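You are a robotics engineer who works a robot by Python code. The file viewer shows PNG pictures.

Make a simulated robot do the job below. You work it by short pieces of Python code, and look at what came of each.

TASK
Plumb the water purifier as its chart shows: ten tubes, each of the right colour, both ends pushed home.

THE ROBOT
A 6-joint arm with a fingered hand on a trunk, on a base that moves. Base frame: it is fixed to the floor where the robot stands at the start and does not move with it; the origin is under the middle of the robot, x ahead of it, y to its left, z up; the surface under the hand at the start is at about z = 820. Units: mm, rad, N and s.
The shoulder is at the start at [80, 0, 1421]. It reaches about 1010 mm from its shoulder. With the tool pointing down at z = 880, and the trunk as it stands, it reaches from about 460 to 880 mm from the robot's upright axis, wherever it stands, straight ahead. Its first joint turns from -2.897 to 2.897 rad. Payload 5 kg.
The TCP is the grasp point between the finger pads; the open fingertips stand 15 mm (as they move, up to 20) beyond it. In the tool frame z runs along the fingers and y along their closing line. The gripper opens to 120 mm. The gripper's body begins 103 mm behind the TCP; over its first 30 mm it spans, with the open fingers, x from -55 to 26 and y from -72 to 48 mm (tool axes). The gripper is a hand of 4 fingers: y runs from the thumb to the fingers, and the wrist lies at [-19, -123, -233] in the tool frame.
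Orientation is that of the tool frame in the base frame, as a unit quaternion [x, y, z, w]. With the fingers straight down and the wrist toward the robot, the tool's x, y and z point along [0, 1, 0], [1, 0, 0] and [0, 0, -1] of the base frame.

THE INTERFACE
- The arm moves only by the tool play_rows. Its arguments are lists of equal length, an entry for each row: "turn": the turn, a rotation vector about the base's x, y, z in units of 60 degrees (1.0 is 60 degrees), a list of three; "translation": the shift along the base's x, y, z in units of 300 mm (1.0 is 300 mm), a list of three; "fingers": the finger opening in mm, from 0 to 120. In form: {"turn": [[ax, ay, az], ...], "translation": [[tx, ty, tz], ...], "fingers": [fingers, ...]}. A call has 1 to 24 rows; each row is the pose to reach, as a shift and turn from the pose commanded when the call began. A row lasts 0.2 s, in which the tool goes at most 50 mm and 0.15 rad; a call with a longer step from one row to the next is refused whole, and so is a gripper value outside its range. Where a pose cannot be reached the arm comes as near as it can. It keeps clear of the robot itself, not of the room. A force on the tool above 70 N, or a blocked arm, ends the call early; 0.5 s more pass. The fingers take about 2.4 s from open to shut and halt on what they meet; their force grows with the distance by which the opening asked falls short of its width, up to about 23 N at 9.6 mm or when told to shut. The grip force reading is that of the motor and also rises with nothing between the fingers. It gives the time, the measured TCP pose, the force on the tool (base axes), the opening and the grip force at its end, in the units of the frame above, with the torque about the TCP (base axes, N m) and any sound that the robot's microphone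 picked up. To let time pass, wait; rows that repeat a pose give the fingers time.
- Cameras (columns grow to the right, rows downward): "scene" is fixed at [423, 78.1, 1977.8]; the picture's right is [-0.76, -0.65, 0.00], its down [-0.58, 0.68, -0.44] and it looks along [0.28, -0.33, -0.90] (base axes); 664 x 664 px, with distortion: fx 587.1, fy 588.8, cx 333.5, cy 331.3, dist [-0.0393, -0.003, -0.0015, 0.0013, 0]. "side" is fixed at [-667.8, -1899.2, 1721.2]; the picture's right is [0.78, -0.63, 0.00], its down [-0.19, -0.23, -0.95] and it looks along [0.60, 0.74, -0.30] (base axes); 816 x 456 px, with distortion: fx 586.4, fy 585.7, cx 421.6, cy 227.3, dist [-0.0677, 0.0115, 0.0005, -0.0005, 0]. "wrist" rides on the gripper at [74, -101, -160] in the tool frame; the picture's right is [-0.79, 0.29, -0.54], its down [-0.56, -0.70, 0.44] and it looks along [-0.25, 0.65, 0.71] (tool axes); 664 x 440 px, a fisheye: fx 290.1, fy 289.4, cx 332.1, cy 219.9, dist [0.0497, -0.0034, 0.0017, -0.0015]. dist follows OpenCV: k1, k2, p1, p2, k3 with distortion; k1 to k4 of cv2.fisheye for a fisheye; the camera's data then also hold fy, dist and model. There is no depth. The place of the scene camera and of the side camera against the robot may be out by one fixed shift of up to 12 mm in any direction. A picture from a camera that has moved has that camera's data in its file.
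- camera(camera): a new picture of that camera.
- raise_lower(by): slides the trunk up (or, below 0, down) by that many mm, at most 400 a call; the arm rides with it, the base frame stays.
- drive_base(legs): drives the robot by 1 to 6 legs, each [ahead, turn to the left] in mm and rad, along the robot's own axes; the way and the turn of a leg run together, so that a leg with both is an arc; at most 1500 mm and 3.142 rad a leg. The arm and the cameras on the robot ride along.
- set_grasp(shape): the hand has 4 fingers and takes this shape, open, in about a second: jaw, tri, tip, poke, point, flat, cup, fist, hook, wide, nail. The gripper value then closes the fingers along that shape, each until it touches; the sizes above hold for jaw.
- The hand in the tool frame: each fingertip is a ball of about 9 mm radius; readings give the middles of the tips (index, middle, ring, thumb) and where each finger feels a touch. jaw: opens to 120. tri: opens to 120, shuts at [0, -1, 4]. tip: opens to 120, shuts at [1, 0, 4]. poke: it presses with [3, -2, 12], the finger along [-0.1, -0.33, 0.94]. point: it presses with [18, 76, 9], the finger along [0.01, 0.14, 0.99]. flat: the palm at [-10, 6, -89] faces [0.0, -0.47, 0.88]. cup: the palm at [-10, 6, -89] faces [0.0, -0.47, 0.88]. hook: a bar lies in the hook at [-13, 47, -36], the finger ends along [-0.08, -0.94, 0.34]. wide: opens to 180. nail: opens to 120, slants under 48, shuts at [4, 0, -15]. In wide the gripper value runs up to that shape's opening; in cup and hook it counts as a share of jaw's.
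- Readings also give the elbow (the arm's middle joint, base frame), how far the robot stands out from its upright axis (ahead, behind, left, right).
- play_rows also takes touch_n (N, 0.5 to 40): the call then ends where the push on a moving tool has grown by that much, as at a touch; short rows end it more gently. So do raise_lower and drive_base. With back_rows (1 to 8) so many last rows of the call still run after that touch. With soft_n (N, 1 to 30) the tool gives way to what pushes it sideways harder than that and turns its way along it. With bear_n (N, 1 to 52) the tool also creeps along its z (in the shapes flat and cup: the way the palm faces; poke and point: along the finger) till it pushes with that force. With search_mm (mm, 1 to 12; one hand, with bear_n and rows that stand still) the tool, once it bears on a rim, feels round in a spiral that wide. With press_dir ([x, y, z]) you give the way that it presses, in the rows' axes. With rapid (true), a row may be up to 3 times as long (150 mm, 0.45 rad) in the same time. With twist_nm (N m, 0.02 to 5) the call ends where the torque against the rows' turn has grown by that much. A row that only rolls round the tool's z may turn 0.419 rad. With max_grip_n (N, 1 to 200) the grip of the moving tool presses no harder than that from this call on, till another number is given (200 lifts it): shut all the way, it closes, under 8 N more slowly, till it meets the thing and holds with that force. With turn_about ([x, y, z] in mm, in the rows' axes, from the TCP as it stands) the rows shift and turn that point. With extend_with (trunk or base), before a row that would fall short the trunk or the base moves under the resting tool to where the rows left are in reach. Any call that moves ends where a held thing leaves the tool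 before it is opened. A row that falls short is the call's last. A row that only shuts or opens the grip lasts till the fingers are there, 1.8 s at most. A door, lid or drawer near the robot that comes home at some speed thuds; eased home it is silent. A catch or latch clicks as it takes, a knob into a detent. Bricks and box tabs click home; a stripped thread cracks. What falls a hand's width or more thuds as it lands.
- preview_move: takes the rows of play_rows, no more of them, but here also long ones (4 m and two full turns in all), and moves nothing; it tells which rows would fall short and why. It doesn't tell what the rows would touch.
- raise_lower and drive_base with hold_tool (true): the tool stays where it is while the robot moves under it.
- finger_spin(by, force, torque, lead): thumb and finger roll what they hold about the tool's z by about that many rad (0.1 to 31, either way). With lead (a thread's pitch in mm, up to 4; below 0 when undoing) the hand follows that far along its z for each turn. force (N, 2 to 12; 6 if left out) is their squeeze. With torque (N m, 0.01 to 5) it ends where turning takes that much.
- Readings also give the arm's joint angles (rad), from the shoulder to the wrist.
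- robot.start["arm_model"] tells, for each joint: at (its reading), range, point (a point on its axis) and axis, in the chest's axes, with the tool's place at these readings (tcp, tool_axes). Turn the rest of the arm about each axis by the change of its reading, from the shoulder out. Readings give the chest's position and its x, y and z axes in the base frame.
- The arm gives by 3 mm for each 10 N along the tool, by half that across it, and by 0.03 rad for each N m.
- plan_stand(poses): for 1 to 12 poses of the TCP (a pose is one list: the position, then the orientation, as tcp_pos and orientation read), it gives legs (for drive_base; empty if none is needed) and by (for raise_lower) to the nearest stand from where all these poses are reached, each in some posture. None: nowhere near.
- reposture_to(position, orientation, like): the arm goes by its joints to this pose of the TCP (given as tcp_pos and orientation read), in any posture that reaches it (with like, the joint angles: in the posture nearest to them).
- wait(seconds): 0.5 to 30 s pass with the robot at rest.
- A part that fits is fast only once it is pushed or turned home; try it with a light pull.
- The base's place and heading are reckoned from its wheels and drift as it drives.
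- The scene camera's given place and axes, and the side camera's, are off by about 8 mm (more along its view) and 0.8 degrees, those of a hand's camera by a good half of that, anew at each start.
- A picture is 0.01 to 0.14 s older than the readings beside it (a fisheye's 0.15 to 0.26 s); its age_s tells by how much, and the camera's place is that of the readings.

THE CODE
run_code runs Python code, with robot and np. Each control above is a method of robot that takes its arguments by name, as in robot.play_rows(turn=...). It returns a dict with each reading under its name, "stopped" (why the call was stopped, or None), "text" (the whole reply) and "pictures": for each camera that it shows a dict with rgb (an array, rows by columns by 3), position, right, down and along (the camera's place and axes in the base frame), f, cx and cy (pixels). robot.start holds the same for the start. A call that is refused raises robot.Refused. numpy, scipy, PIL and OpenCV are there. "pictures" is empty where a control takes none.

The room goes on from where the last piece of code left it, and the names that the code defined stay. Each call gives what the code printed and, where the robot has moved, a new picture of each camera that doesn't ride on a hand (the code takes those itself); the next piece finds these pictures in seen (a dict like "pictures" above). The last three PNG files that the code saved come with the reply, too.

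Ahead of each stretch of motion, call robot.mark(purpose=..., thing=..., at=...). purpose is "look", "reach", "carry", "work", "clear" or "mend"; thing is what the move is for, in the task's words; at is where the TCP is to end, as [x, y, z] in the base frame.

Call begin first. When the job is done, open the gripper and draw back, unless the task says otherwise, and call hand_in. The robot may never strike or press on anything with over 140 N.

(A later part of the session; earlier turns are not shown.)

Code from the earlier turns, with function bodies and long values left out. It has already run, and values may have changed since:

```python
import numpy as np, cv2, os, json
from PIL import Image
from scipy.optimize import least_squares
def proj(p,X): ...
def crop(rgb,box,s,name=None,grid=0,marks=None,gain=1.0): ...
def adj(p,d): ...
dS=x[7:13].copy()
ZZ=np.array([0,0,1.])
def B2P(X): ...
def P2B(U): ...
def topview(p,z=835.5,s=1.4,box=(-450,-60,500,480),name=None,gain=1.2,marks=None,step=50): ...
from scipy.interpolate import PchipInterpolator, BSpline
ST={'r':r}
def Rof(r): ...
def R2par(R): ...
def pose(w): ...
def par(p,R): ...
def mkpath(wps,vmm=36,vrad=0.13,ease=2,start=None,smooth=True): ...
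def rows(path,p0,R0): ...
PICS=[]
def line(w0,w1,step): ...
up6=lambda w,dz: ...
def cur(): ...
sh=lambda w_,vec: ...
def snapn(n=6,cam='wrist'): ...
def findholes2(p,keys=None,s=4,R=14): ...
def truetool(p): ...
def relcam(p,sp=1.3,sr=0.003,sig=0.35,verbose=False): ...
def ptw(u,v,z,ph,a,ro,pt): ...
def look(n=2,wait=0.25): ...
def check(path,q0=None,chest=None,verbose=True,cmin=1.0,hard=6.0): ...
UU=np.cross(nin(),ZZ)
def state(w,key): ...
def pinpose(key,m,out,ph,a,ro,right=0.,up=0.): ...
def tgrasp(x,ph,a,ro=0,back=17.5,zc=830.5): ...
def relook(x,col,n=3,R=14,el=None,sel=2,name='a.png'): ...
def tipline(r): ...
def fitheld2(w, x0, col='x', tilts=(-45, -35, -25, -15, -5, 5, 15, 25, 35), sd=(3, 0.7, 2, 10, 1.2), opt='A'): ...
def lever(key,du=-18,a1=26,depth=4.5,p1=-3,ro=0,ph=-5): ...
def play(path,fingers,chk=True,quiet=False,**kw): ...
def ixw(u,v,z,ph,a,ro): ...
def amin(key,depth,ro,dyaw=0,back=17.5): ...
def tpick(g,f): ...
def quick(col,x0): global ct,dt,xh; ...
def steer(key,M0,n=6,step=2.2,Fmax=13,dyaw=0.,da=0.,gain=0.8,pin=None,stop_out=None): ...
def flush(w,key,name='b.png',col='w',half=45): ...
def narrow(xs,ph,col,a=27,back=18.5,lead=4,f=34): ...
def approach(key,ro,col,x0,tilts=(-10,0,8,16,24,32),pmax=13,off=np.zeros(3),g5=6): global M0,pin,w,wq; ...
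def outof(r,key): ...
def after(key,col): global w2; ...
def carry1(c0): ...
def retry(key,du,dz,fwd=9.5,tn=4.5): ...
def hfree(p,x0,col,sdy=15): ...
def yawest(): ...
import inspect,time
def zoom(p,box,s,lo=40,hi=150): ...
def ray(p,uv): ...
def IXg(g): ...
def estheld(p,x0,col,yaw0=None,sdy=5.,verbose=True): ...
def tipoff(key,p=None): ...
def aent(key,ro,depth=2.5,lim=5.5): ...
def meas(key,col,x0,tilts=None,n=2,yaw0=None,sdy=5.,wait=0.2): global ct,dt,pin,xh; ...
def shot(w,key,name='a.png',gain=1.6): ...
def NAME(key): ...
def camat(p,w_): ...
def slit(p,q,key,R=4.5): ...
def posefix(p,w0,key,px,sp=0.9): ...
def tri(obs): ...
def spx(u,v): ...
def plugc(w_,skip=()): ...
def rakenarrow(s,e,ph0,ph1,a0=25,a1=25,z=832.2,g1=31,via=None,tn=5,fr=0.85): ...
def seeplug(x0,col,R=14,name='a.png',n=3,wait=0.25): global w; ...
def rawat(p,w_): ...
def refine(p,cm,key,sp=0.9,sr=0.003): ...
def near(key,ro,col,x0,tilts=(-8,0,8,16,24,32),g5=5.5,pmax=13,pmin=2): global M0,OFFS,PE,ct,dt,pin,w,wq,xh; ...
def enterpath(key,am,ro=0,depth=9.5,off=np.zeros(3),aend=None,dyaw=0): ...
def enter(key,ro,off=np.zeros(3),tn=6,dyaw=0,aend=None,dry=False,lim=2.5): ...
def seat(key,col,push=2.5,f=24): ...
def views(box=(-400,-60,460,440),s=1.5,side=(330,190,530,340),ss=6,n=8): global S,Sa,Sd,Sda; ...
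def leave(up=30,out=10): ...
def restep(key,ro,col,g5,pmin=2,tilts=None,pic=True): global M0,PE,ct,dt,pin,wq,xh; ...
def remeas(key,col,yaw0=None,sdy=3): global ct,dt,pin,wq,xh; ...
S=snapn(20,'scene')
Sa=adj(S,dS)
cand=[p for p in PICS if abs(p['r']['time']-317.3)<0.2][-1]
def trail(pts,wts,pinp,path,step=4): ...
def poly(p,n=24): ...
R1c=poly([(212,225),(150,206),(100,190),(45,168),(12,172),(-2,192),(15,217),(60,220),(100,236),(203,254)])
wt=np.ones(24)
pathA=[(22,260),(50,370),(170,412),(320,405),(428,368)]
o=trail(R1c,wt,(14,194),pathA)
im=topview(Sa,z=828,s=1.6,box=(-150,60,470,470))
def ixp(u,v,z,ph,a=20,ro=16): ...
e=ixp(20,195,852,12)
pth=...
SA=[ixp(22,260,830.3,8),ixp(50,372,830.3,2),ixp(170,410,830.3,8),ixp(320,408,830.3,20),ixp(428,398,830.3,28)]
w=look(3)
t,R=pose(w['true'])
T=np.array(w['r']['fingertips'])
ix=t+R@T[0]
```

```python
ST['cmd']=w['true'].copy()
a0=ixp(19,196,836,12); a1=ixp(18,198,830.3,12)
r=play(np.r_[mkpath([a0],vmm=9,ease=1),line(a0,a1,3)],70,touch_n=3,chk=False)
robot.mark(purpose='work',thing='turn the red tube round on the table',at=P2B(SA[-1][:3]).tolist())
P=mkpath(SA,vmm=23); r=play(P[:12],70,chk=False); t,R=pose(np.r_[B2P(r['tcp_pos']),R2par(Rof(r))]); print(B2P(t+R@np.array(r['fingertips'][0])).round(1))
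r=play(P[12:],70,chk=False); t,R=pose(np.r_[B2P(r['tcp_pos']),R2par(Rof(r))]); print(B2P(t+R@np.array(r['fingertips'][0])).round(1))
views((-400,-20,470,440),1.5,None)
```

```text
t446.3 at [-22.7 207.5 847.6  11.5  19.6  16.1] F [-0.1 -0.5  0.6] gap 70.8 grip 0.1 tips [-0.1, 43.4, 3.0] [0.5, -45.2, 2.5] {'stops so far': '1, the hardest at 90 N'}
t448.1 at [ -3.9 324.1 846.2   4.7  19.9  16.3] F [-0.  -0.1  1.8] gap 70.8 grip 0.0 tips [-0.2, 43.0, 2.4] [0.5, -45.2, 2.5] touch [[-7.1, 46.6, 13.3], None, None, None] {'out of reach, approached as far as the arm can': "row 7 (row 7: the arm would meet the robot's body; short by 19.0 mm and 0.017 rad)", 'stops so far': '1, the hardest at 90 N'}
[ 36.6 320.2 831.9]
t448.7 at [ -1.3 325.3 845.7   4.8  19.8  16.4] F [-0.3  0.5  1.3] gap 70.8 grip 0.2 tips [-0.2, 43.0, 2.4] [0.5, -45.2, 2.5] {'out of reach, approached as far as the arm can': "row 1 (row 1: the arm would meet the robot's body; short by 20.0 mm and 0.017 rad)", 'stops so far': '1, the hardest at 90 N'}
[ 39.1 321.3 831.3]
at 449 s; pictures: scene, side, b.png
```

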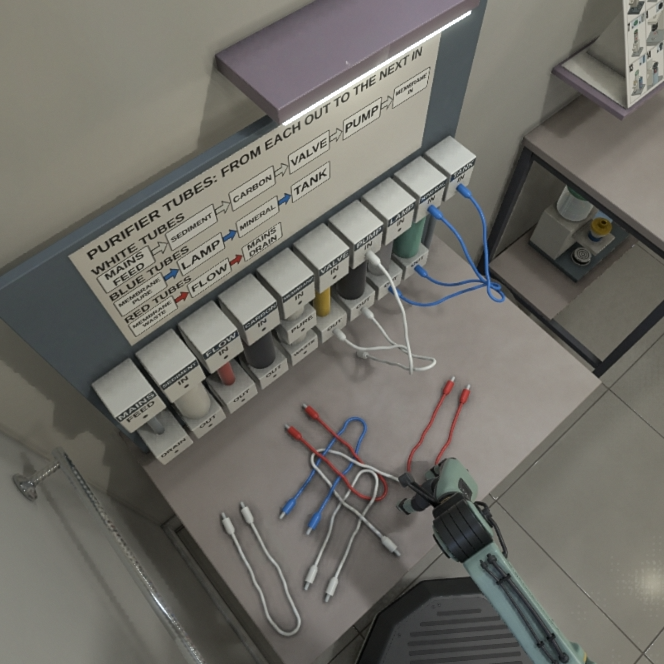

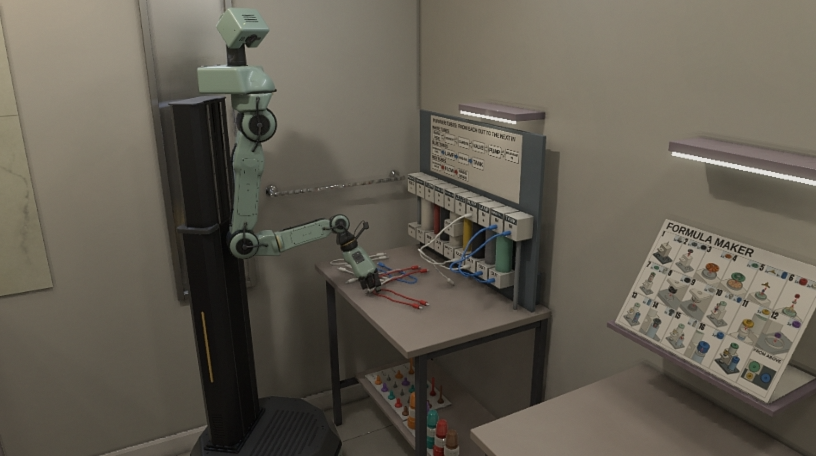

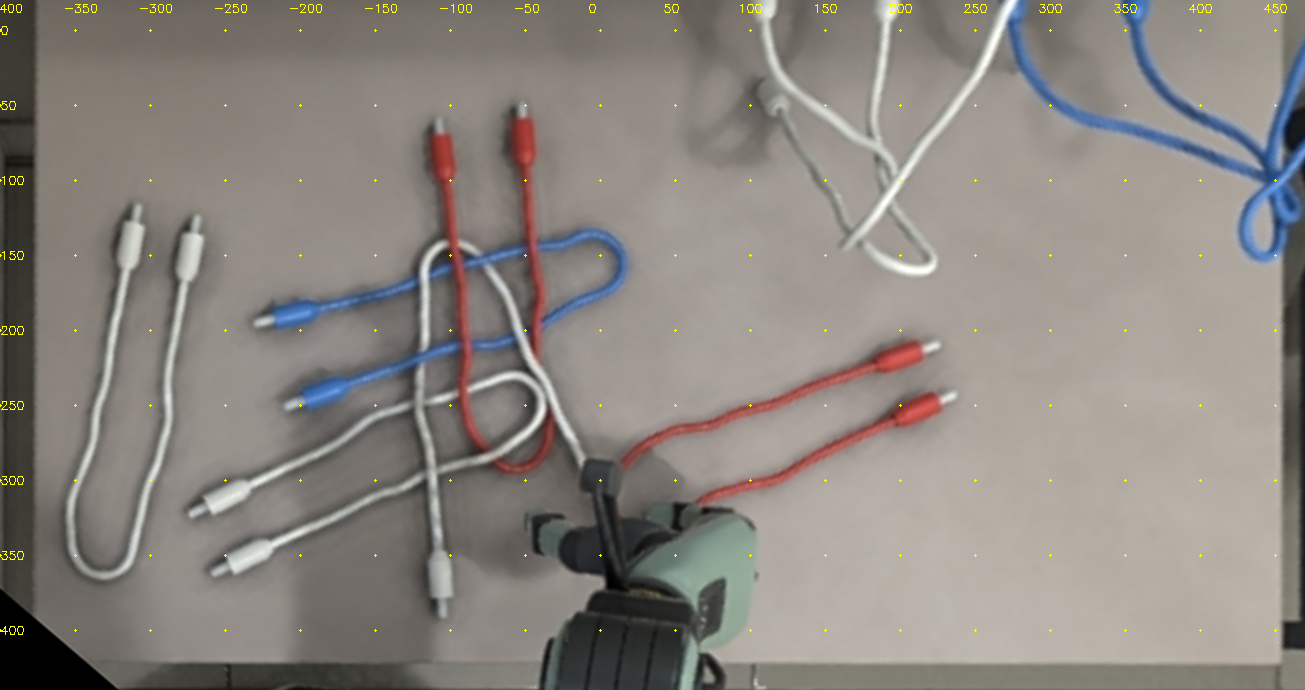

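```python
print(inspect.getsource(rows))
def prev(path,start=None):
    path=np.array(path,float); p0,R0=pose(cur()); idx=np.unique(np.linspace(0,len(path)-1,min(24,len(path))).round().astype(int))
    tr,tu=rows(path[idx],p0,R0); r=robot.preview_move(turn=tu,translation=tr,fingers=[ST['f']]*len(idx)); print(r['text'][:600]); return r
_play1=play
def play(path,fingers,chk=True,quiet=False,**kw):
    r=_play1(path,fingers,chk=chk,quiet=quiet,**kw)
    if any('out of reach' in k for k in r): ST['cmd']=None; raise RuntimeError('fell short')
    return r
ST['cmd']=None; print(cur().round(1))
z=831.3
SA=[ixp(46,338,z,-12,12),ixp(70,385,z,-35,6),ixp(170,410,z,-35,6),ixp(320,408,z,-15,8),ixp(428,398,z,5,12)]
P=mkpath(SA,vmm=23,vrad=0.12); check(P); prev(P); print(len(P))
```

```text
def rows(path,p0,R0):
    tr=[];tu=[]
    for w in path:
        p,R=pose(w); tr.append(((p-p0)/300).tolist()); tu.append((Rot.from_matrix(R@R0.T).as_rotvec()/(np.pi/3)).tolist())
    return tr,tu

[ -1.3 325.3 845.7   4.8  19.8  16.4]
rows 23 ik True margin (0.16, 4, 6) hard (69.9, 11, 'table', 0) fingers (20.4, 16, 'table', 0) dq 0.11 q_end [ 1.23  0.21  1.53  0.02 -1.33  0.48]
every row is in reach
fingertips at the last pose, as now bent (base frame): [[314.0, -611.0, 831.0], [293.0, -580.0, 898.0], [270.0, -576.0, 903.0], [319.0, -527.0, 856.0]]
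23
at 449 s; pictures: scene, side
```

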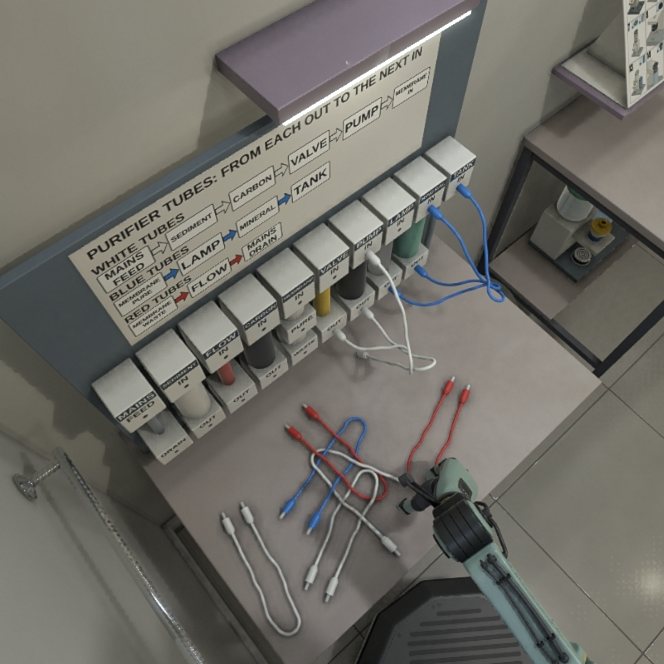

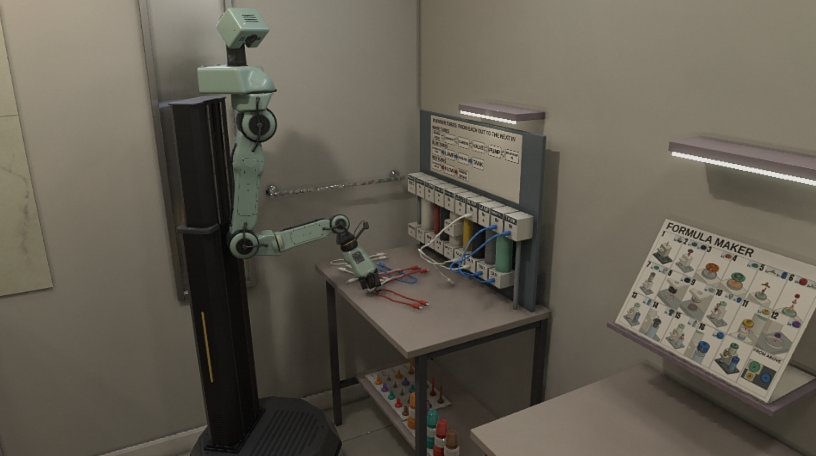

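```python
z=833
SA=[ixp(46,338,z,-12,12),ixp(70,385,z,-35,6),ixp(170,410,z,-35,6),ixp(320,408,z,-15,8),ixp(428,398,z,5,12)]
P=mkpath(SA,vmm=23,vrad=0.12); r=play(P,70,chk=False); t,R=pose(np.r_[B2P(r['tcp_pos']),R2par(Rof(r))]); print(B2P(t+R@np.array(r['fingertips'][0])).round(1))
views((-400,-20,470,440),1.5,None)
w=look(2); Image.fromarray(w['rgb'].astype(np.uint8)).save('a.png')
```

```text
t453.7 at [389.  404.9 847.3   4.6  11.6  16.1] F [-0.5 -0.7  1.5] gap 70.8 grip 0.1 tips [0.1, 44.6, 3.5] [0.5, -45.2, 2.5] {'stops so far': '1, the hardest at 90 N'}
[430.7 400.7 831.7]
true [388.3 405.  846.9   4.8  11.8  16. ] cmd [386.7 402.5 847.9   5.   12.   16. ] holes 0
at 454 s; pictures: scene, side, b.png, a.png
```

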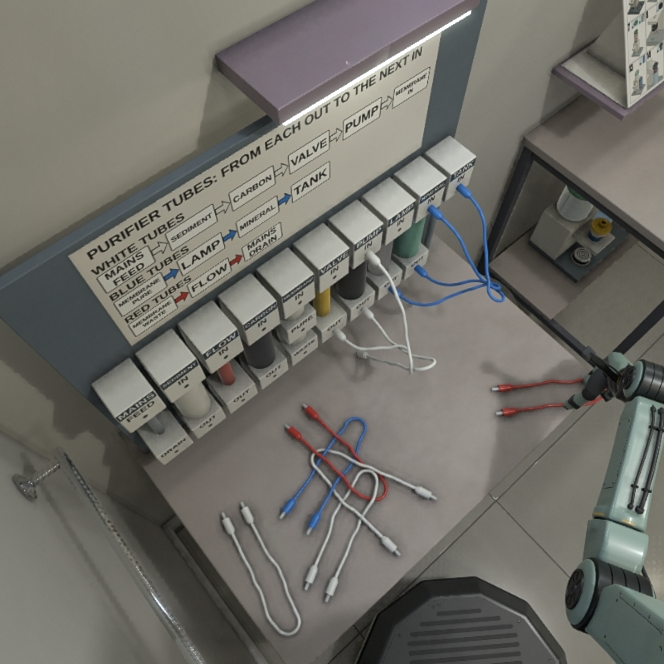

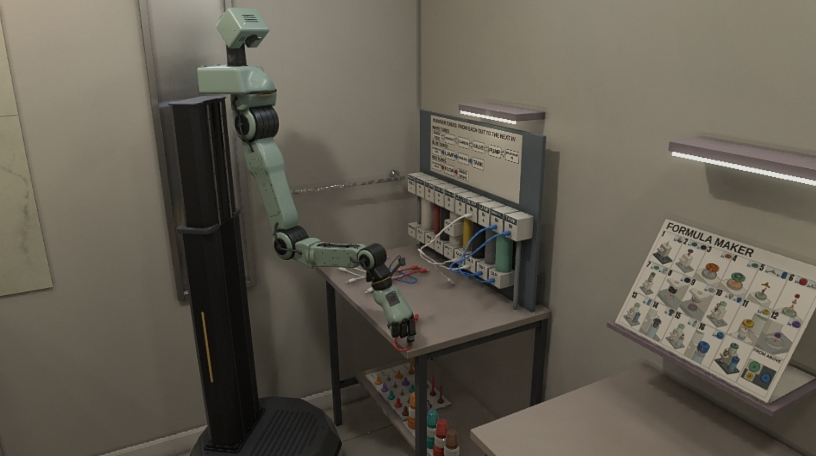

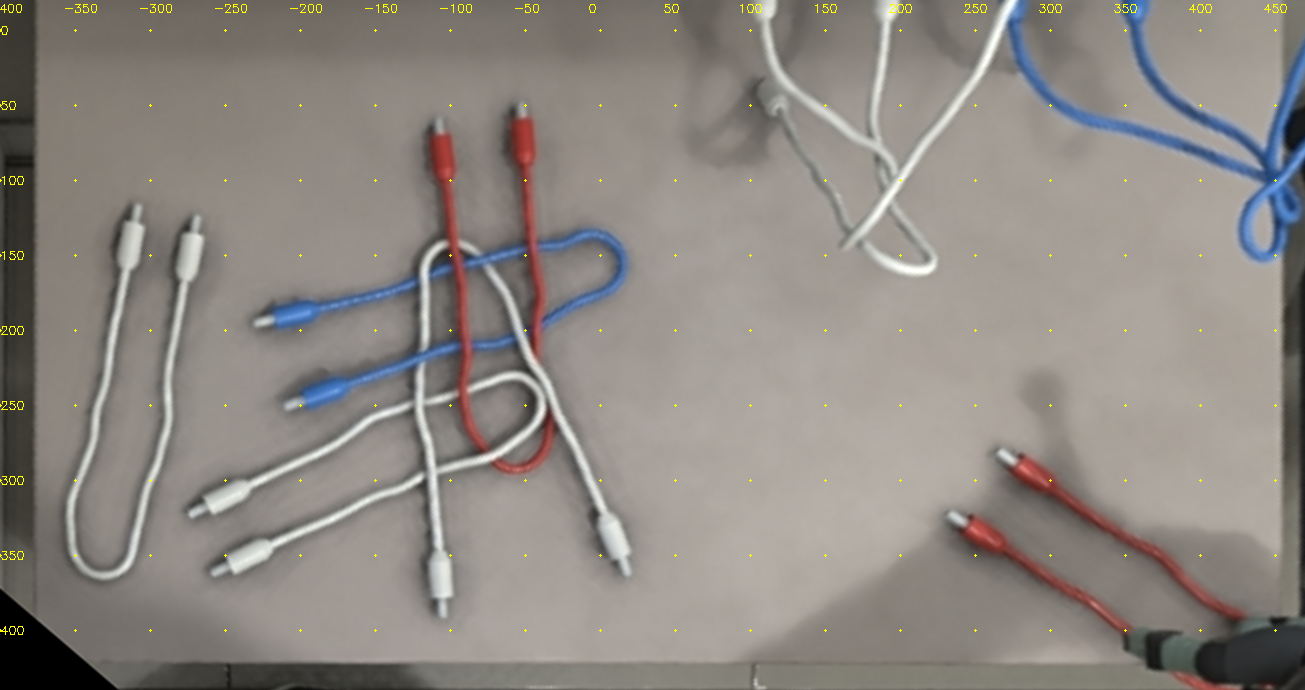

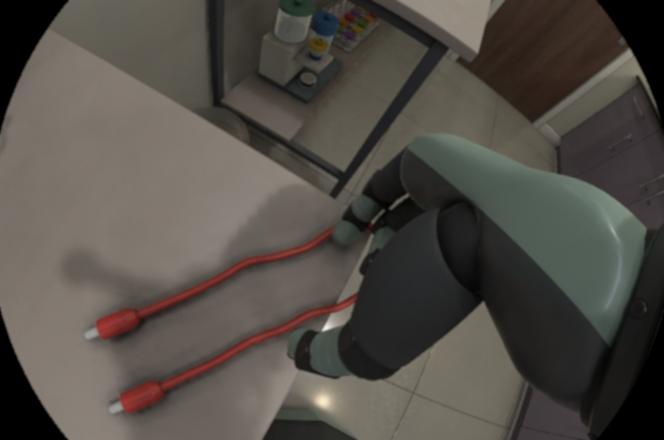

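```python
ST['cmd']=None; e=ixp(-6,158,848,25)
c0=cur(); pth=mkpath([sh(c0,40*ZZ),ixp(250,330,930,10,14),ixp(20,250,930,22),ixp(-6,165,885,25),e],vmm=42); check(pth); prev(pth)
SB=[ixp(60,156,833,28),ixp(130,172,833,34),ixp(185,198,833,36),ixp(255,218,833,36)]
robot.mark(purpose='reach',thing='bend of the last blue tube',at=P2B(ixp(-6,158,833,25)[:3]).tolist())
r=play(pth,70,quiet=True)
w=look(3); t,R=pose(w['true']); T=np.array(w['r']['fingertips']); ix=t+R@T[0]; print(B2P(ix).round(1))
Image.fromarray(crop(w['rgb'],(220,140,440,360),3,gain=1.4,marks=[proj(w['cam'],ix*[1,1,0]+[0,0,823])[0]])).save('a.png')
```

```text
rows 16 ik True margin (0.37, 4, 7) hard (85.8, 11, 'table', 15) fingers (35.7, 16, 'table', 0) dq 0.14 q_end [ 0.19  0.04  1.75 -0.21 -1.36  1.24]
every row is in reach
fingertips at the last pose, as now bent (base frame): [[614.0, -214.0, 848.0], [575.0, -192.0, 911.0], [551.0, -195.0, 913.0], [589.0, -132.0, 873.0]]
t457.3 at [-45.6 175.9 863.6  25.4  20.1  15.9] F [ 0.4 -0.6  0.2] gap 70.8 grip 0.1 tips [-0.2, 43.9, 2.9] [0.5, -45.2, 2.5] {'stops so far': '1, the hardest at 90 N'}
true [-46.2 177.3 863.9  25.7  20.2  15.8] cmd [-43.1 176.7 862.7  25.   20.   16. ] holes 3
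[ -9.1 158.6 849.3]
at 457 s; pictures: scene, side, a.png
```

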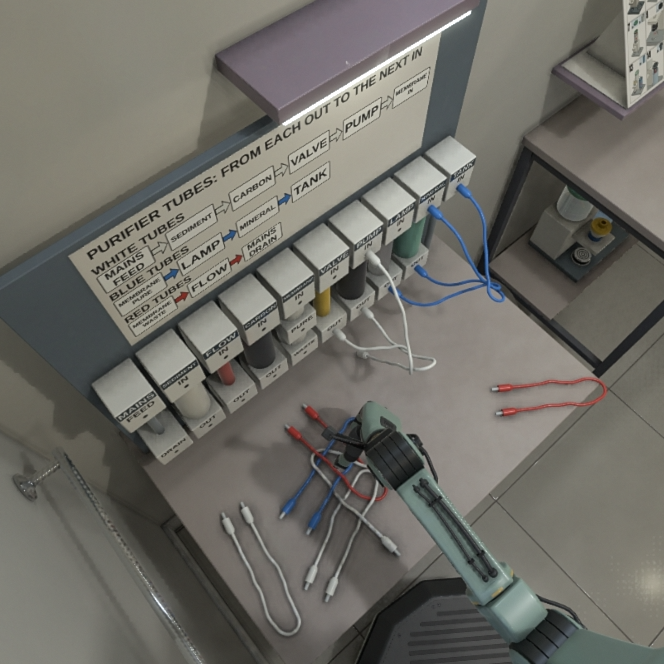

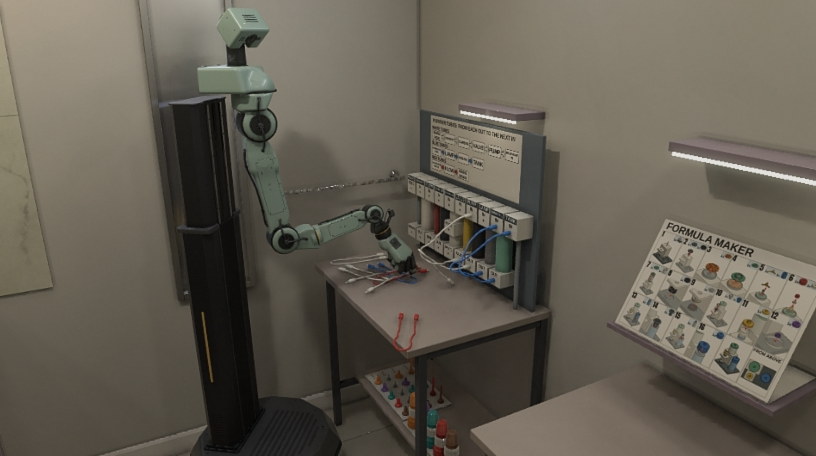

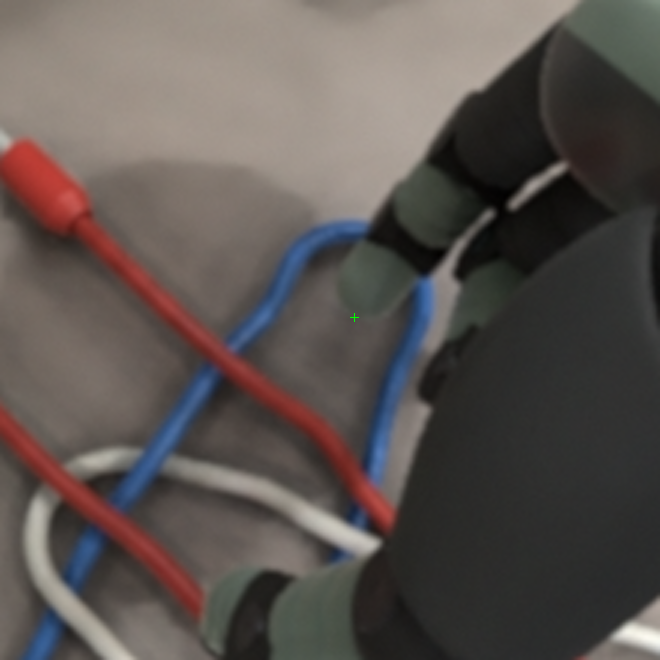

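```python
ST['cmd']=w['true'].copy()
a0=ixp(-6,157,837,25); a1=ixp(-5,157,831.8,25)
r=play(np.r_[mkpath([a0],vmm=8,ease=1),line(a0,a1,2.6)],70,touch_n=3,chk=False)
z=832.2; SB=[ixp(60,155,z,28),ixp(130,170,z,34),ixp(175,190,z,36)]
P=mkpath(SB,vmm=17); check(P)
robot.mark(purpose='work',thing='slide the last blue tube out of the heap',at=P2B(SB[-1][:3]).tolist())
r=play(P,70,chk=False)
views((-400,-20,470,440),1.5,None)
w=look(2); Image.fromarray(w['rgb'].astype(np.uint8)).resize((996,660),Image.LANCZOS).save('a.png')
```

```text
t458.9 at [-41.6 174.4 845.4  24.4  20.   16.2] F [0.5 0.2 0.7] gap 70.8 grip 0.0 tips [-0.2, 43.9, 2.9] [0.5, -45.2, 2.5] {'stops so far': '1, the hardest at 90 N'}
rows 14 ik True margin (0.7, 4, 0) hard (69.7, 11, 'table', 1) fingers (21.4, 16, 'table', 0) dq 0.07 q_end [ 0.7   0.1   1.63  0.12 -1.27  0.53]
t462.0 at [142.2 212.8 846.8  35.4  20.2  16.1] F [-1.   0.4  1.4] gap 70.7 grip 0.1 tips [-0.5, 45.6, 3.1] [0.5, -45.2, 2.5] touch [[-6.4, 46.6, 12.1], None, None, None] {'stops so far': '1, the hardest at 90 N'}
true [141.6 212.6 845.4  35.5  20.3  15.7] cmd [142.2 215.5 846.9  36.   20.   16. ] holes 1
at 462 s; pictures: scene, side, b.png, a.png
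```

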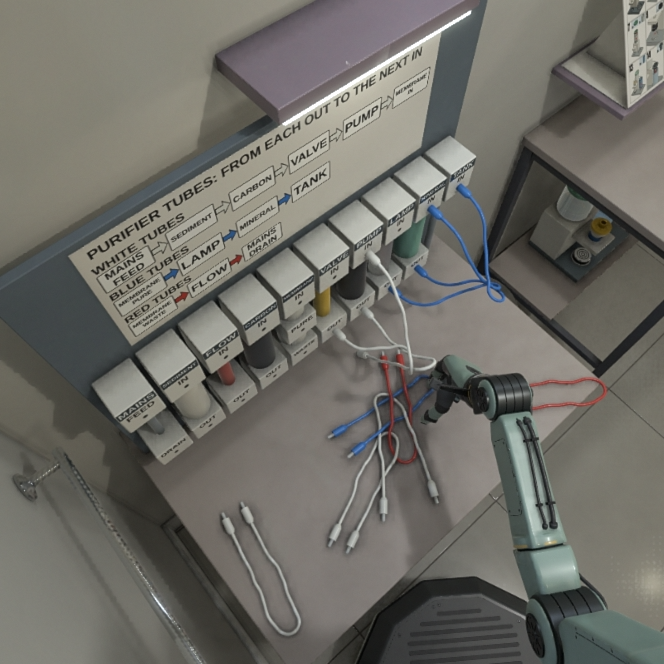

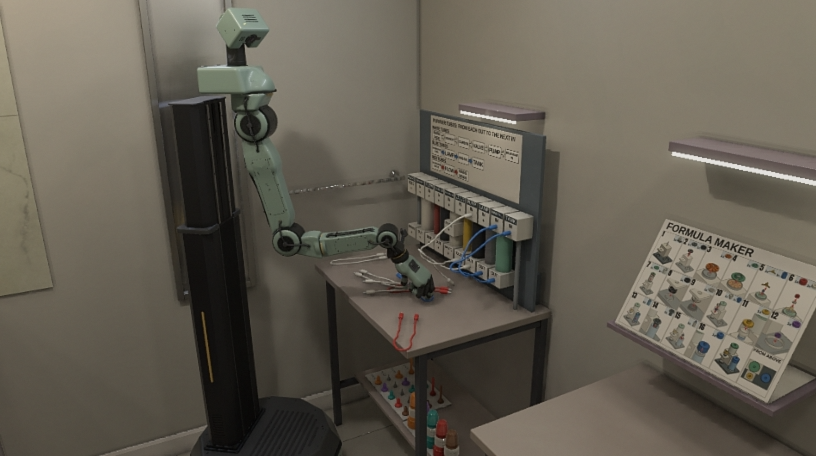

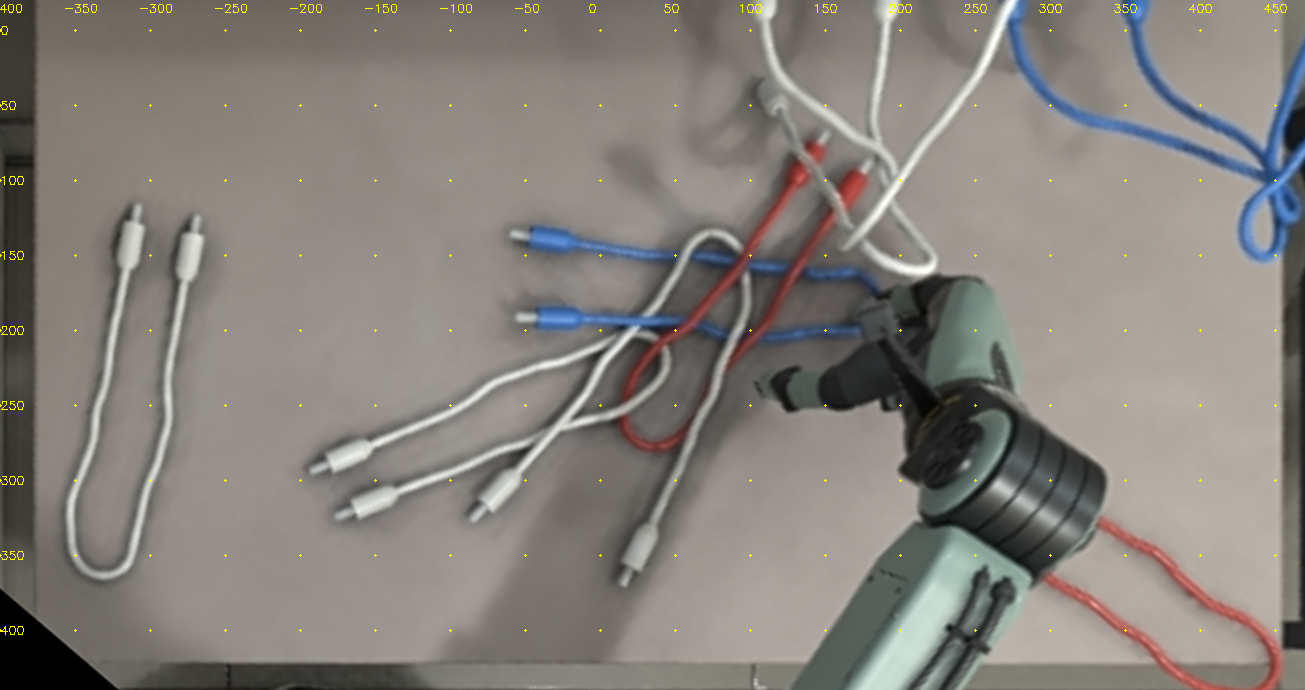

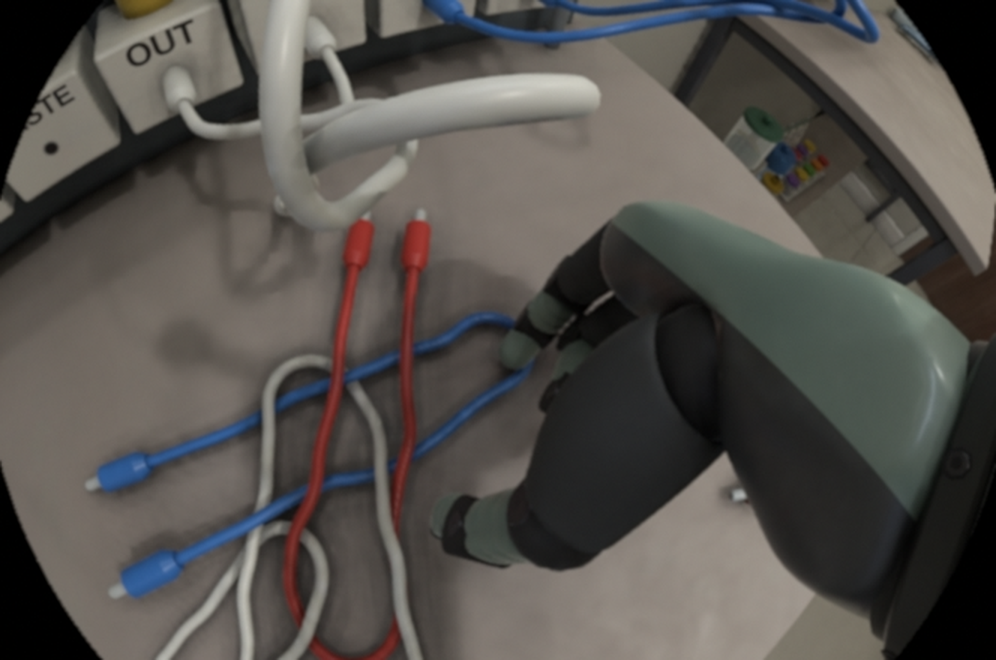

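```python
ST['cmd']=w['true'].copy(); c0=cur(); wkeep=w
robot.mark(purpose='mend',thing='free the blue tube from the heap',at=P2B([140,215,880]).tolist())
r=play(mkpath([sh(c0,22*ZZ-5*UU),[135,222,885,15,22,0]],vmm=25,ease=1),70,chk=False)
r=robot.set_grasp(shape='wide'); ST['r']=r; ST['f']=180; WT=[(r['finger_gap'],np.array(r['fingertips']))]; print(r['finger_gap'],r['fingertips'])
c0=cur()
for i,f in enumerate((150,120,80,30)):
    r=play([c0+np.array([2,-4,-3,-1.5,0,0])*(i+.5),c0+np.array([2,-4,-3,-1.5,0,0])*(i+1)],f,chk=False); WT.append((r['finger_gap'],np.array(r['fingertips']))); print(r['finger_gap'],r['fingertips'])
w=snapn(3); findholes2(w); w['cam'],_=relcam(w); w['true']=par(*truetool(w)); print(w['true'].round(1))
Image.fromarray(w['rgb'].astype(np.uint8)).resize((996,660),Image.LANCZOS).save('a.png')
topview(dict(wkeep['cam'],rgb=wkeep['rgb']),z=828,s=5,box=(20,110,220,260),name='b.png',step=20);
```

```text
t463.8 at [136.5 223.2 885.5  14.9  21.7   0.2] F [-0.7 -0.3  0.3] gap 70.7 grip 0.1 tips [0.3, 44.2, 3.4] [-1.6, -45.5, 2.6] {'stops so far': '1, the hardest at 90 N'}
178.2 [[9.0, 97.1, -18.0], [-14.3, 96.2, -16.8], [-36.5, 90.8, -17.9], [-2.3, -98.7, -17.2]]
t465.6 at [137.1 218.  882.5  13.7  21.7   0.4] F [-0.3  0.  -0.3] gap 156.8 grip 0.0 tips [7.5, 83.4, -6.5] [-0.1, -87.6, -8.6] {'stops so far': '1, the hardest at 90 N'}
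156.8 [[7.5, 83.4, -6.5], [-13.1, 85.2, -5.9], [-34.8, 85.6, -8.7], [-0.1, -87.6, -8.6]]
t466.5 at [140.6 215.1 880.6  11.9  21.8   0.4] F [-0.1  0.5  0.5] gap 121.7 grip 0.1 tips [8.0, 69.5, 3.1] [0.1, -72.0, 2.5] {'stops so far': '1, the hardest at 90 N'}
121.7 [[8.0, 69.5, 3.1], [-14.5, 70.1, 5.3], [-35.6, 70.8, 0.2], [0.1, -72.0, 2.5]]
t467.4 at [142.7 210.3 875.8  10.5  21.7   0.2] F [-0.1 -0.4  0.5] gap 85.5 grip 4.7 tips [7.0, 52.5, 5.0] [0.6, -52.8, 2.6] {'stops so far': '1, the hardest at 90 N'}
85.5 [[7.0, 52.5, 5.0], [-13.2, 51.1, 4.0], [-34.8, 50.7, 0.5], [0.6, -52.8, 2.6]]
t468.3 at [144.9 207.6 873.9   9.2  21.8   0.3] F [-0.1 -0.2  0.3] gap 46.7 grip 0.0 tips [8.3, 29.4, 4.6] [-0.2, -33.1, 4.0] {'stops so far': '1, the hardest at 90 N'}
46.7 [[8.3, 29.4, 4.6], [-14.2, 29.8, 5.1], [-36.1, 31.1, 1.3], [-0.2, -33.1, 4.0]]
[142.9 207.4 872.6   9.   21.9   0.4]
at 468 s; pictures: scene, side, a.png, b.png
```

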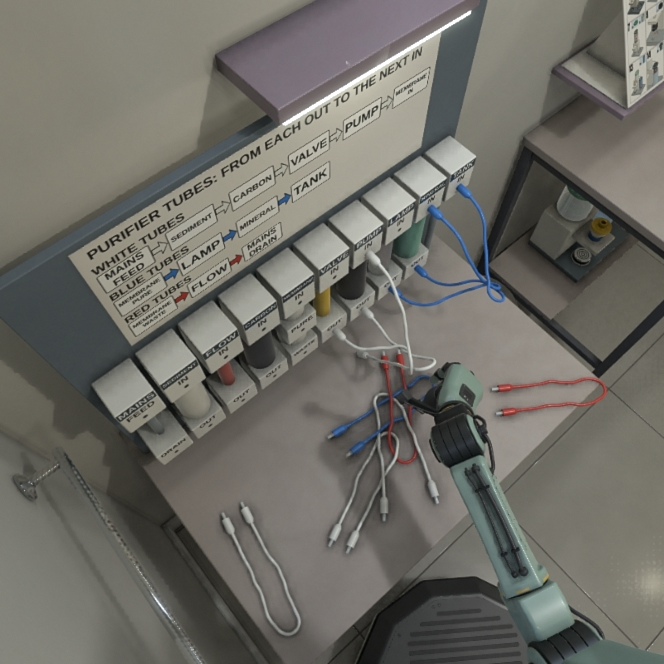

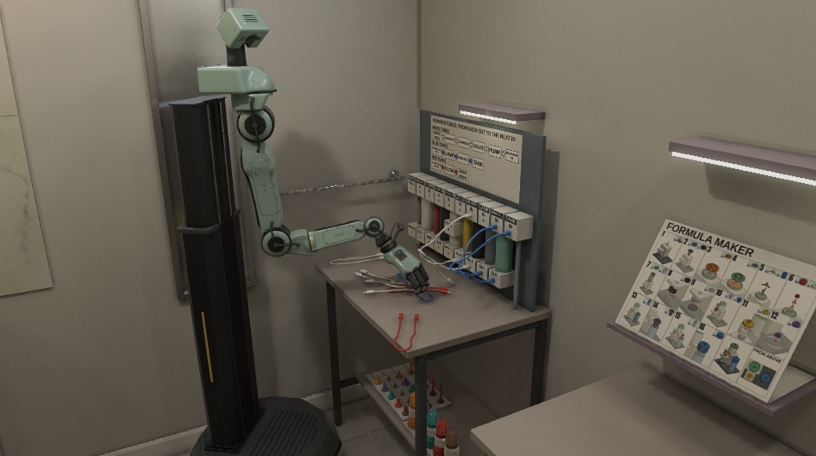

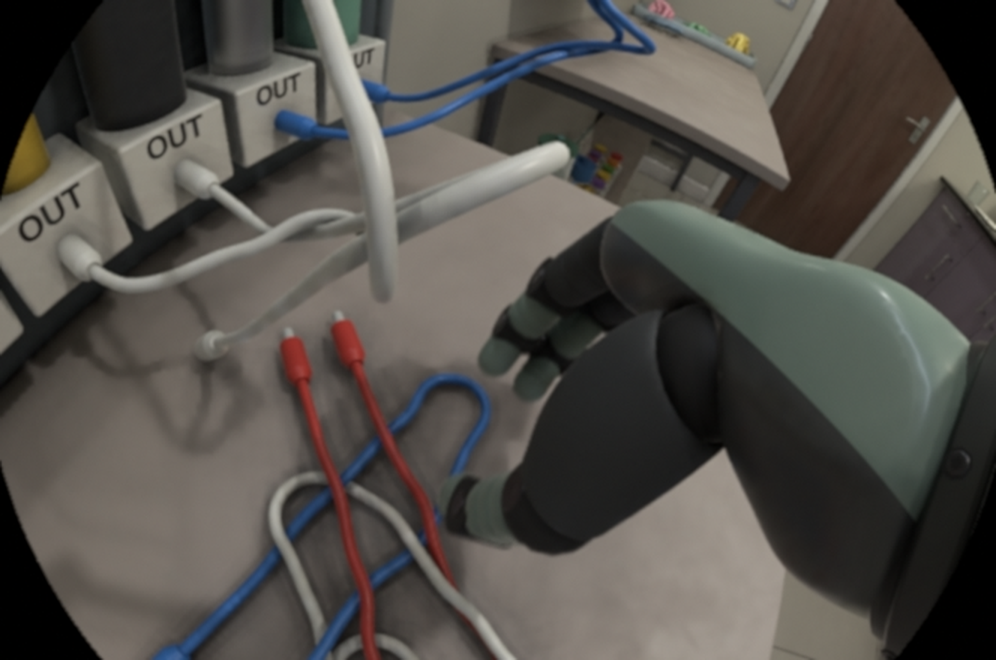

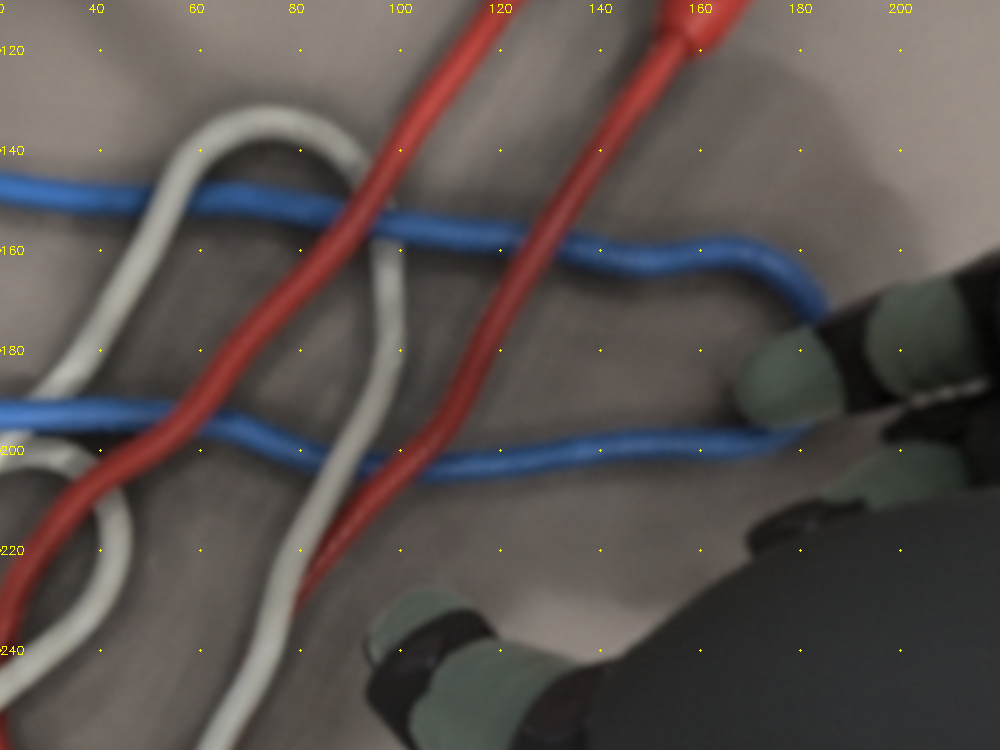

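```python
def wtips(g):
    G_=[0,46.7,85.5,121.7,156.8,178.2]
    th=np.array([0,np.interp(g,G_,[-10,-33,-52.6,-71,-87.8,-98.7]),np.interp(g,G_,[4,3.7,2.8,2.3,-8.6,-17.2])])
    rg=np.array([-35.7,np.interp(g,G_,[9.5,31.5,51,70.5,85.2,91.2]),np.interp(g,G_,[0.5,0.8,0.5,0.2,-8.7,-17.9])])
    return th,rg
def spread(g,T,dirn,zr,zt,a=25):
    th,rg=wtips(g); 
    def f(x):
        w_=ptw(T[0],T[1],zt,x[0],a,x[1],th); t,R=pose(w_); q=B2P(t+R@rg); d=q[:2]-T
        return [np.degrees(np.arctan2(d[1],d[0]))-dirn,q[2]-zr]
    x=least_squares(f,[25,-10]).x; w_=ptw(T[0],T[1],zt,x[0],a,x[1],th); t,R=pose(w_); return w_,B2P(t+R@rg)
gs=np.r_[10:178:8,180]; k=(gs-10)/170; TU=130-175*k
SP=[spread(g_,np.array([u_,180.5+2*kk]),-1,830,832.5) for g_,u_,kk in zip(gs,TU,k)]
for (w_,q),g_ in list(zip(SP,gs))[::3]: print(g_,w_.round(0),q.round(0))
P=np.array([s[0] for s in SP]); e=up6(P[0],20); pth=mkpath([e],vmm=25); check(np.r_[pth,P]); prev(np.r_[pth,P]);
```

```text
10 [140. 172. 840.  48.  25. -18.] [176. 180. 830.]
34 [128. 168. 841.  33.  25. -11.] [169. 180. 830.]
58 [116. 167. 841.  25.  25.  -8.] [164. 180. 830.]
82 [104. 166. 840.  19.  25.  -6.] [162. 179. 830.]
106 [ 92. 166. 840.  16.  25.  -5.] [161. 179. 830.]
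130 [ 79. 164. 838.  13.  25.  -4.] [160. 179. 830.]
154 [ 66. 161. 832.  12.  25.  -4.] [156. 179. 830.]
180 [ 51. 157. 823.  11.  25.  -4.] [148. 179. 830.]
rows 30 ik True margin (0.81, 2, 0) hard (50.3, 11, 'table', 29) fingers (5.3, 14, 'table', 29) dq 0.37 q_end [ 0.18  0.03  1.52 -0.69 -1.06  1.67]
every row is in reach
fingertips at the last pose, as now bent (base frame): [[615.0, -299.0, 824.0], [595.0, -299.0, 815.0], [574.0, -302.0, 809.0], [605.0, -246.0, 819.0]]
at 469 s; pictures: scene, side
```

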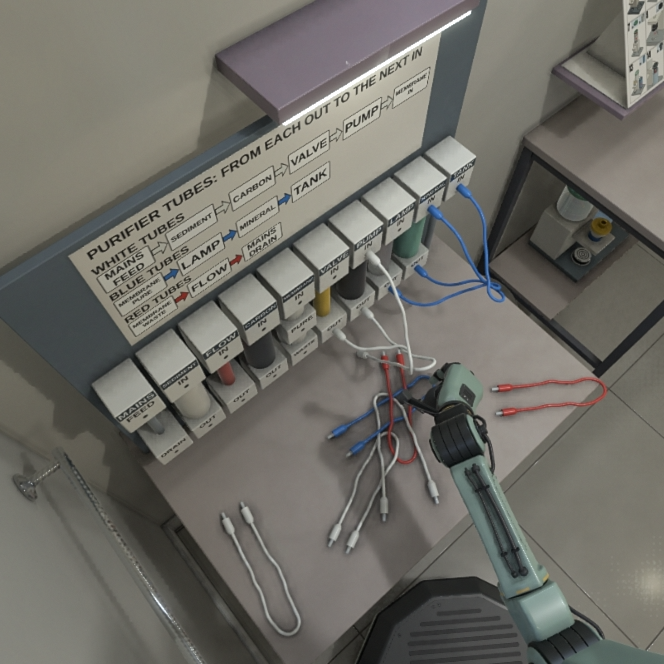

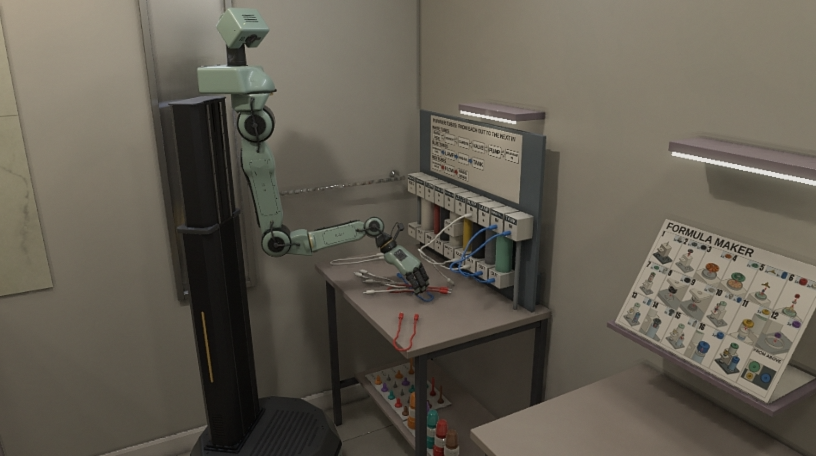

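```python
ST['cmd']=w['true'].copy(); r=play(mkpath([e],vmm=25),10,chk=False)
w=snapn(3); findholes2(w); w['cam'],_=relcam(w); w['true']=par(*truetool(w)); t,R=pose(w['true']); T=np.array(w['r']['fingertips']); X=np.array([t+R@x for x in T]); print(w['true'].round(1),B2P(X).round(1))
topview(dict(w['cam'],rgb=w['rgb']),z=826,s=5,box=(60,120,220,240),name='b.png',step=20,marks=B2P(X)[:,:2]);
S=snapn(6,'scene'); Sa=adj(S,dS); topview(Sa,z=826,s=5,box=(60,120,220,240),name='a.png',step=20,marks=B2P(X)[:,:2]);
```

```text
t470.6 at [141.  171.9 862.4  48.1  24.7 -17.7] F [ 0.9 -0.  -0.6] gap 9.0 grip 0.0 tips [7.3, 13.6, 5.0] [-0.6, -14.2, 3.2] {'stops so far': '1, the hardest at 90 N'}
[142.3 171.3 861.2  48.3  24.7 -17.8] [[144.7 155.5 863.9]
 [161.4 166.5 855.5]
 [179.3 178.2 850.5]
 [133.3 180.2 853.9]]
at 471 s; pictures: scene, side, b.png, a.png
```

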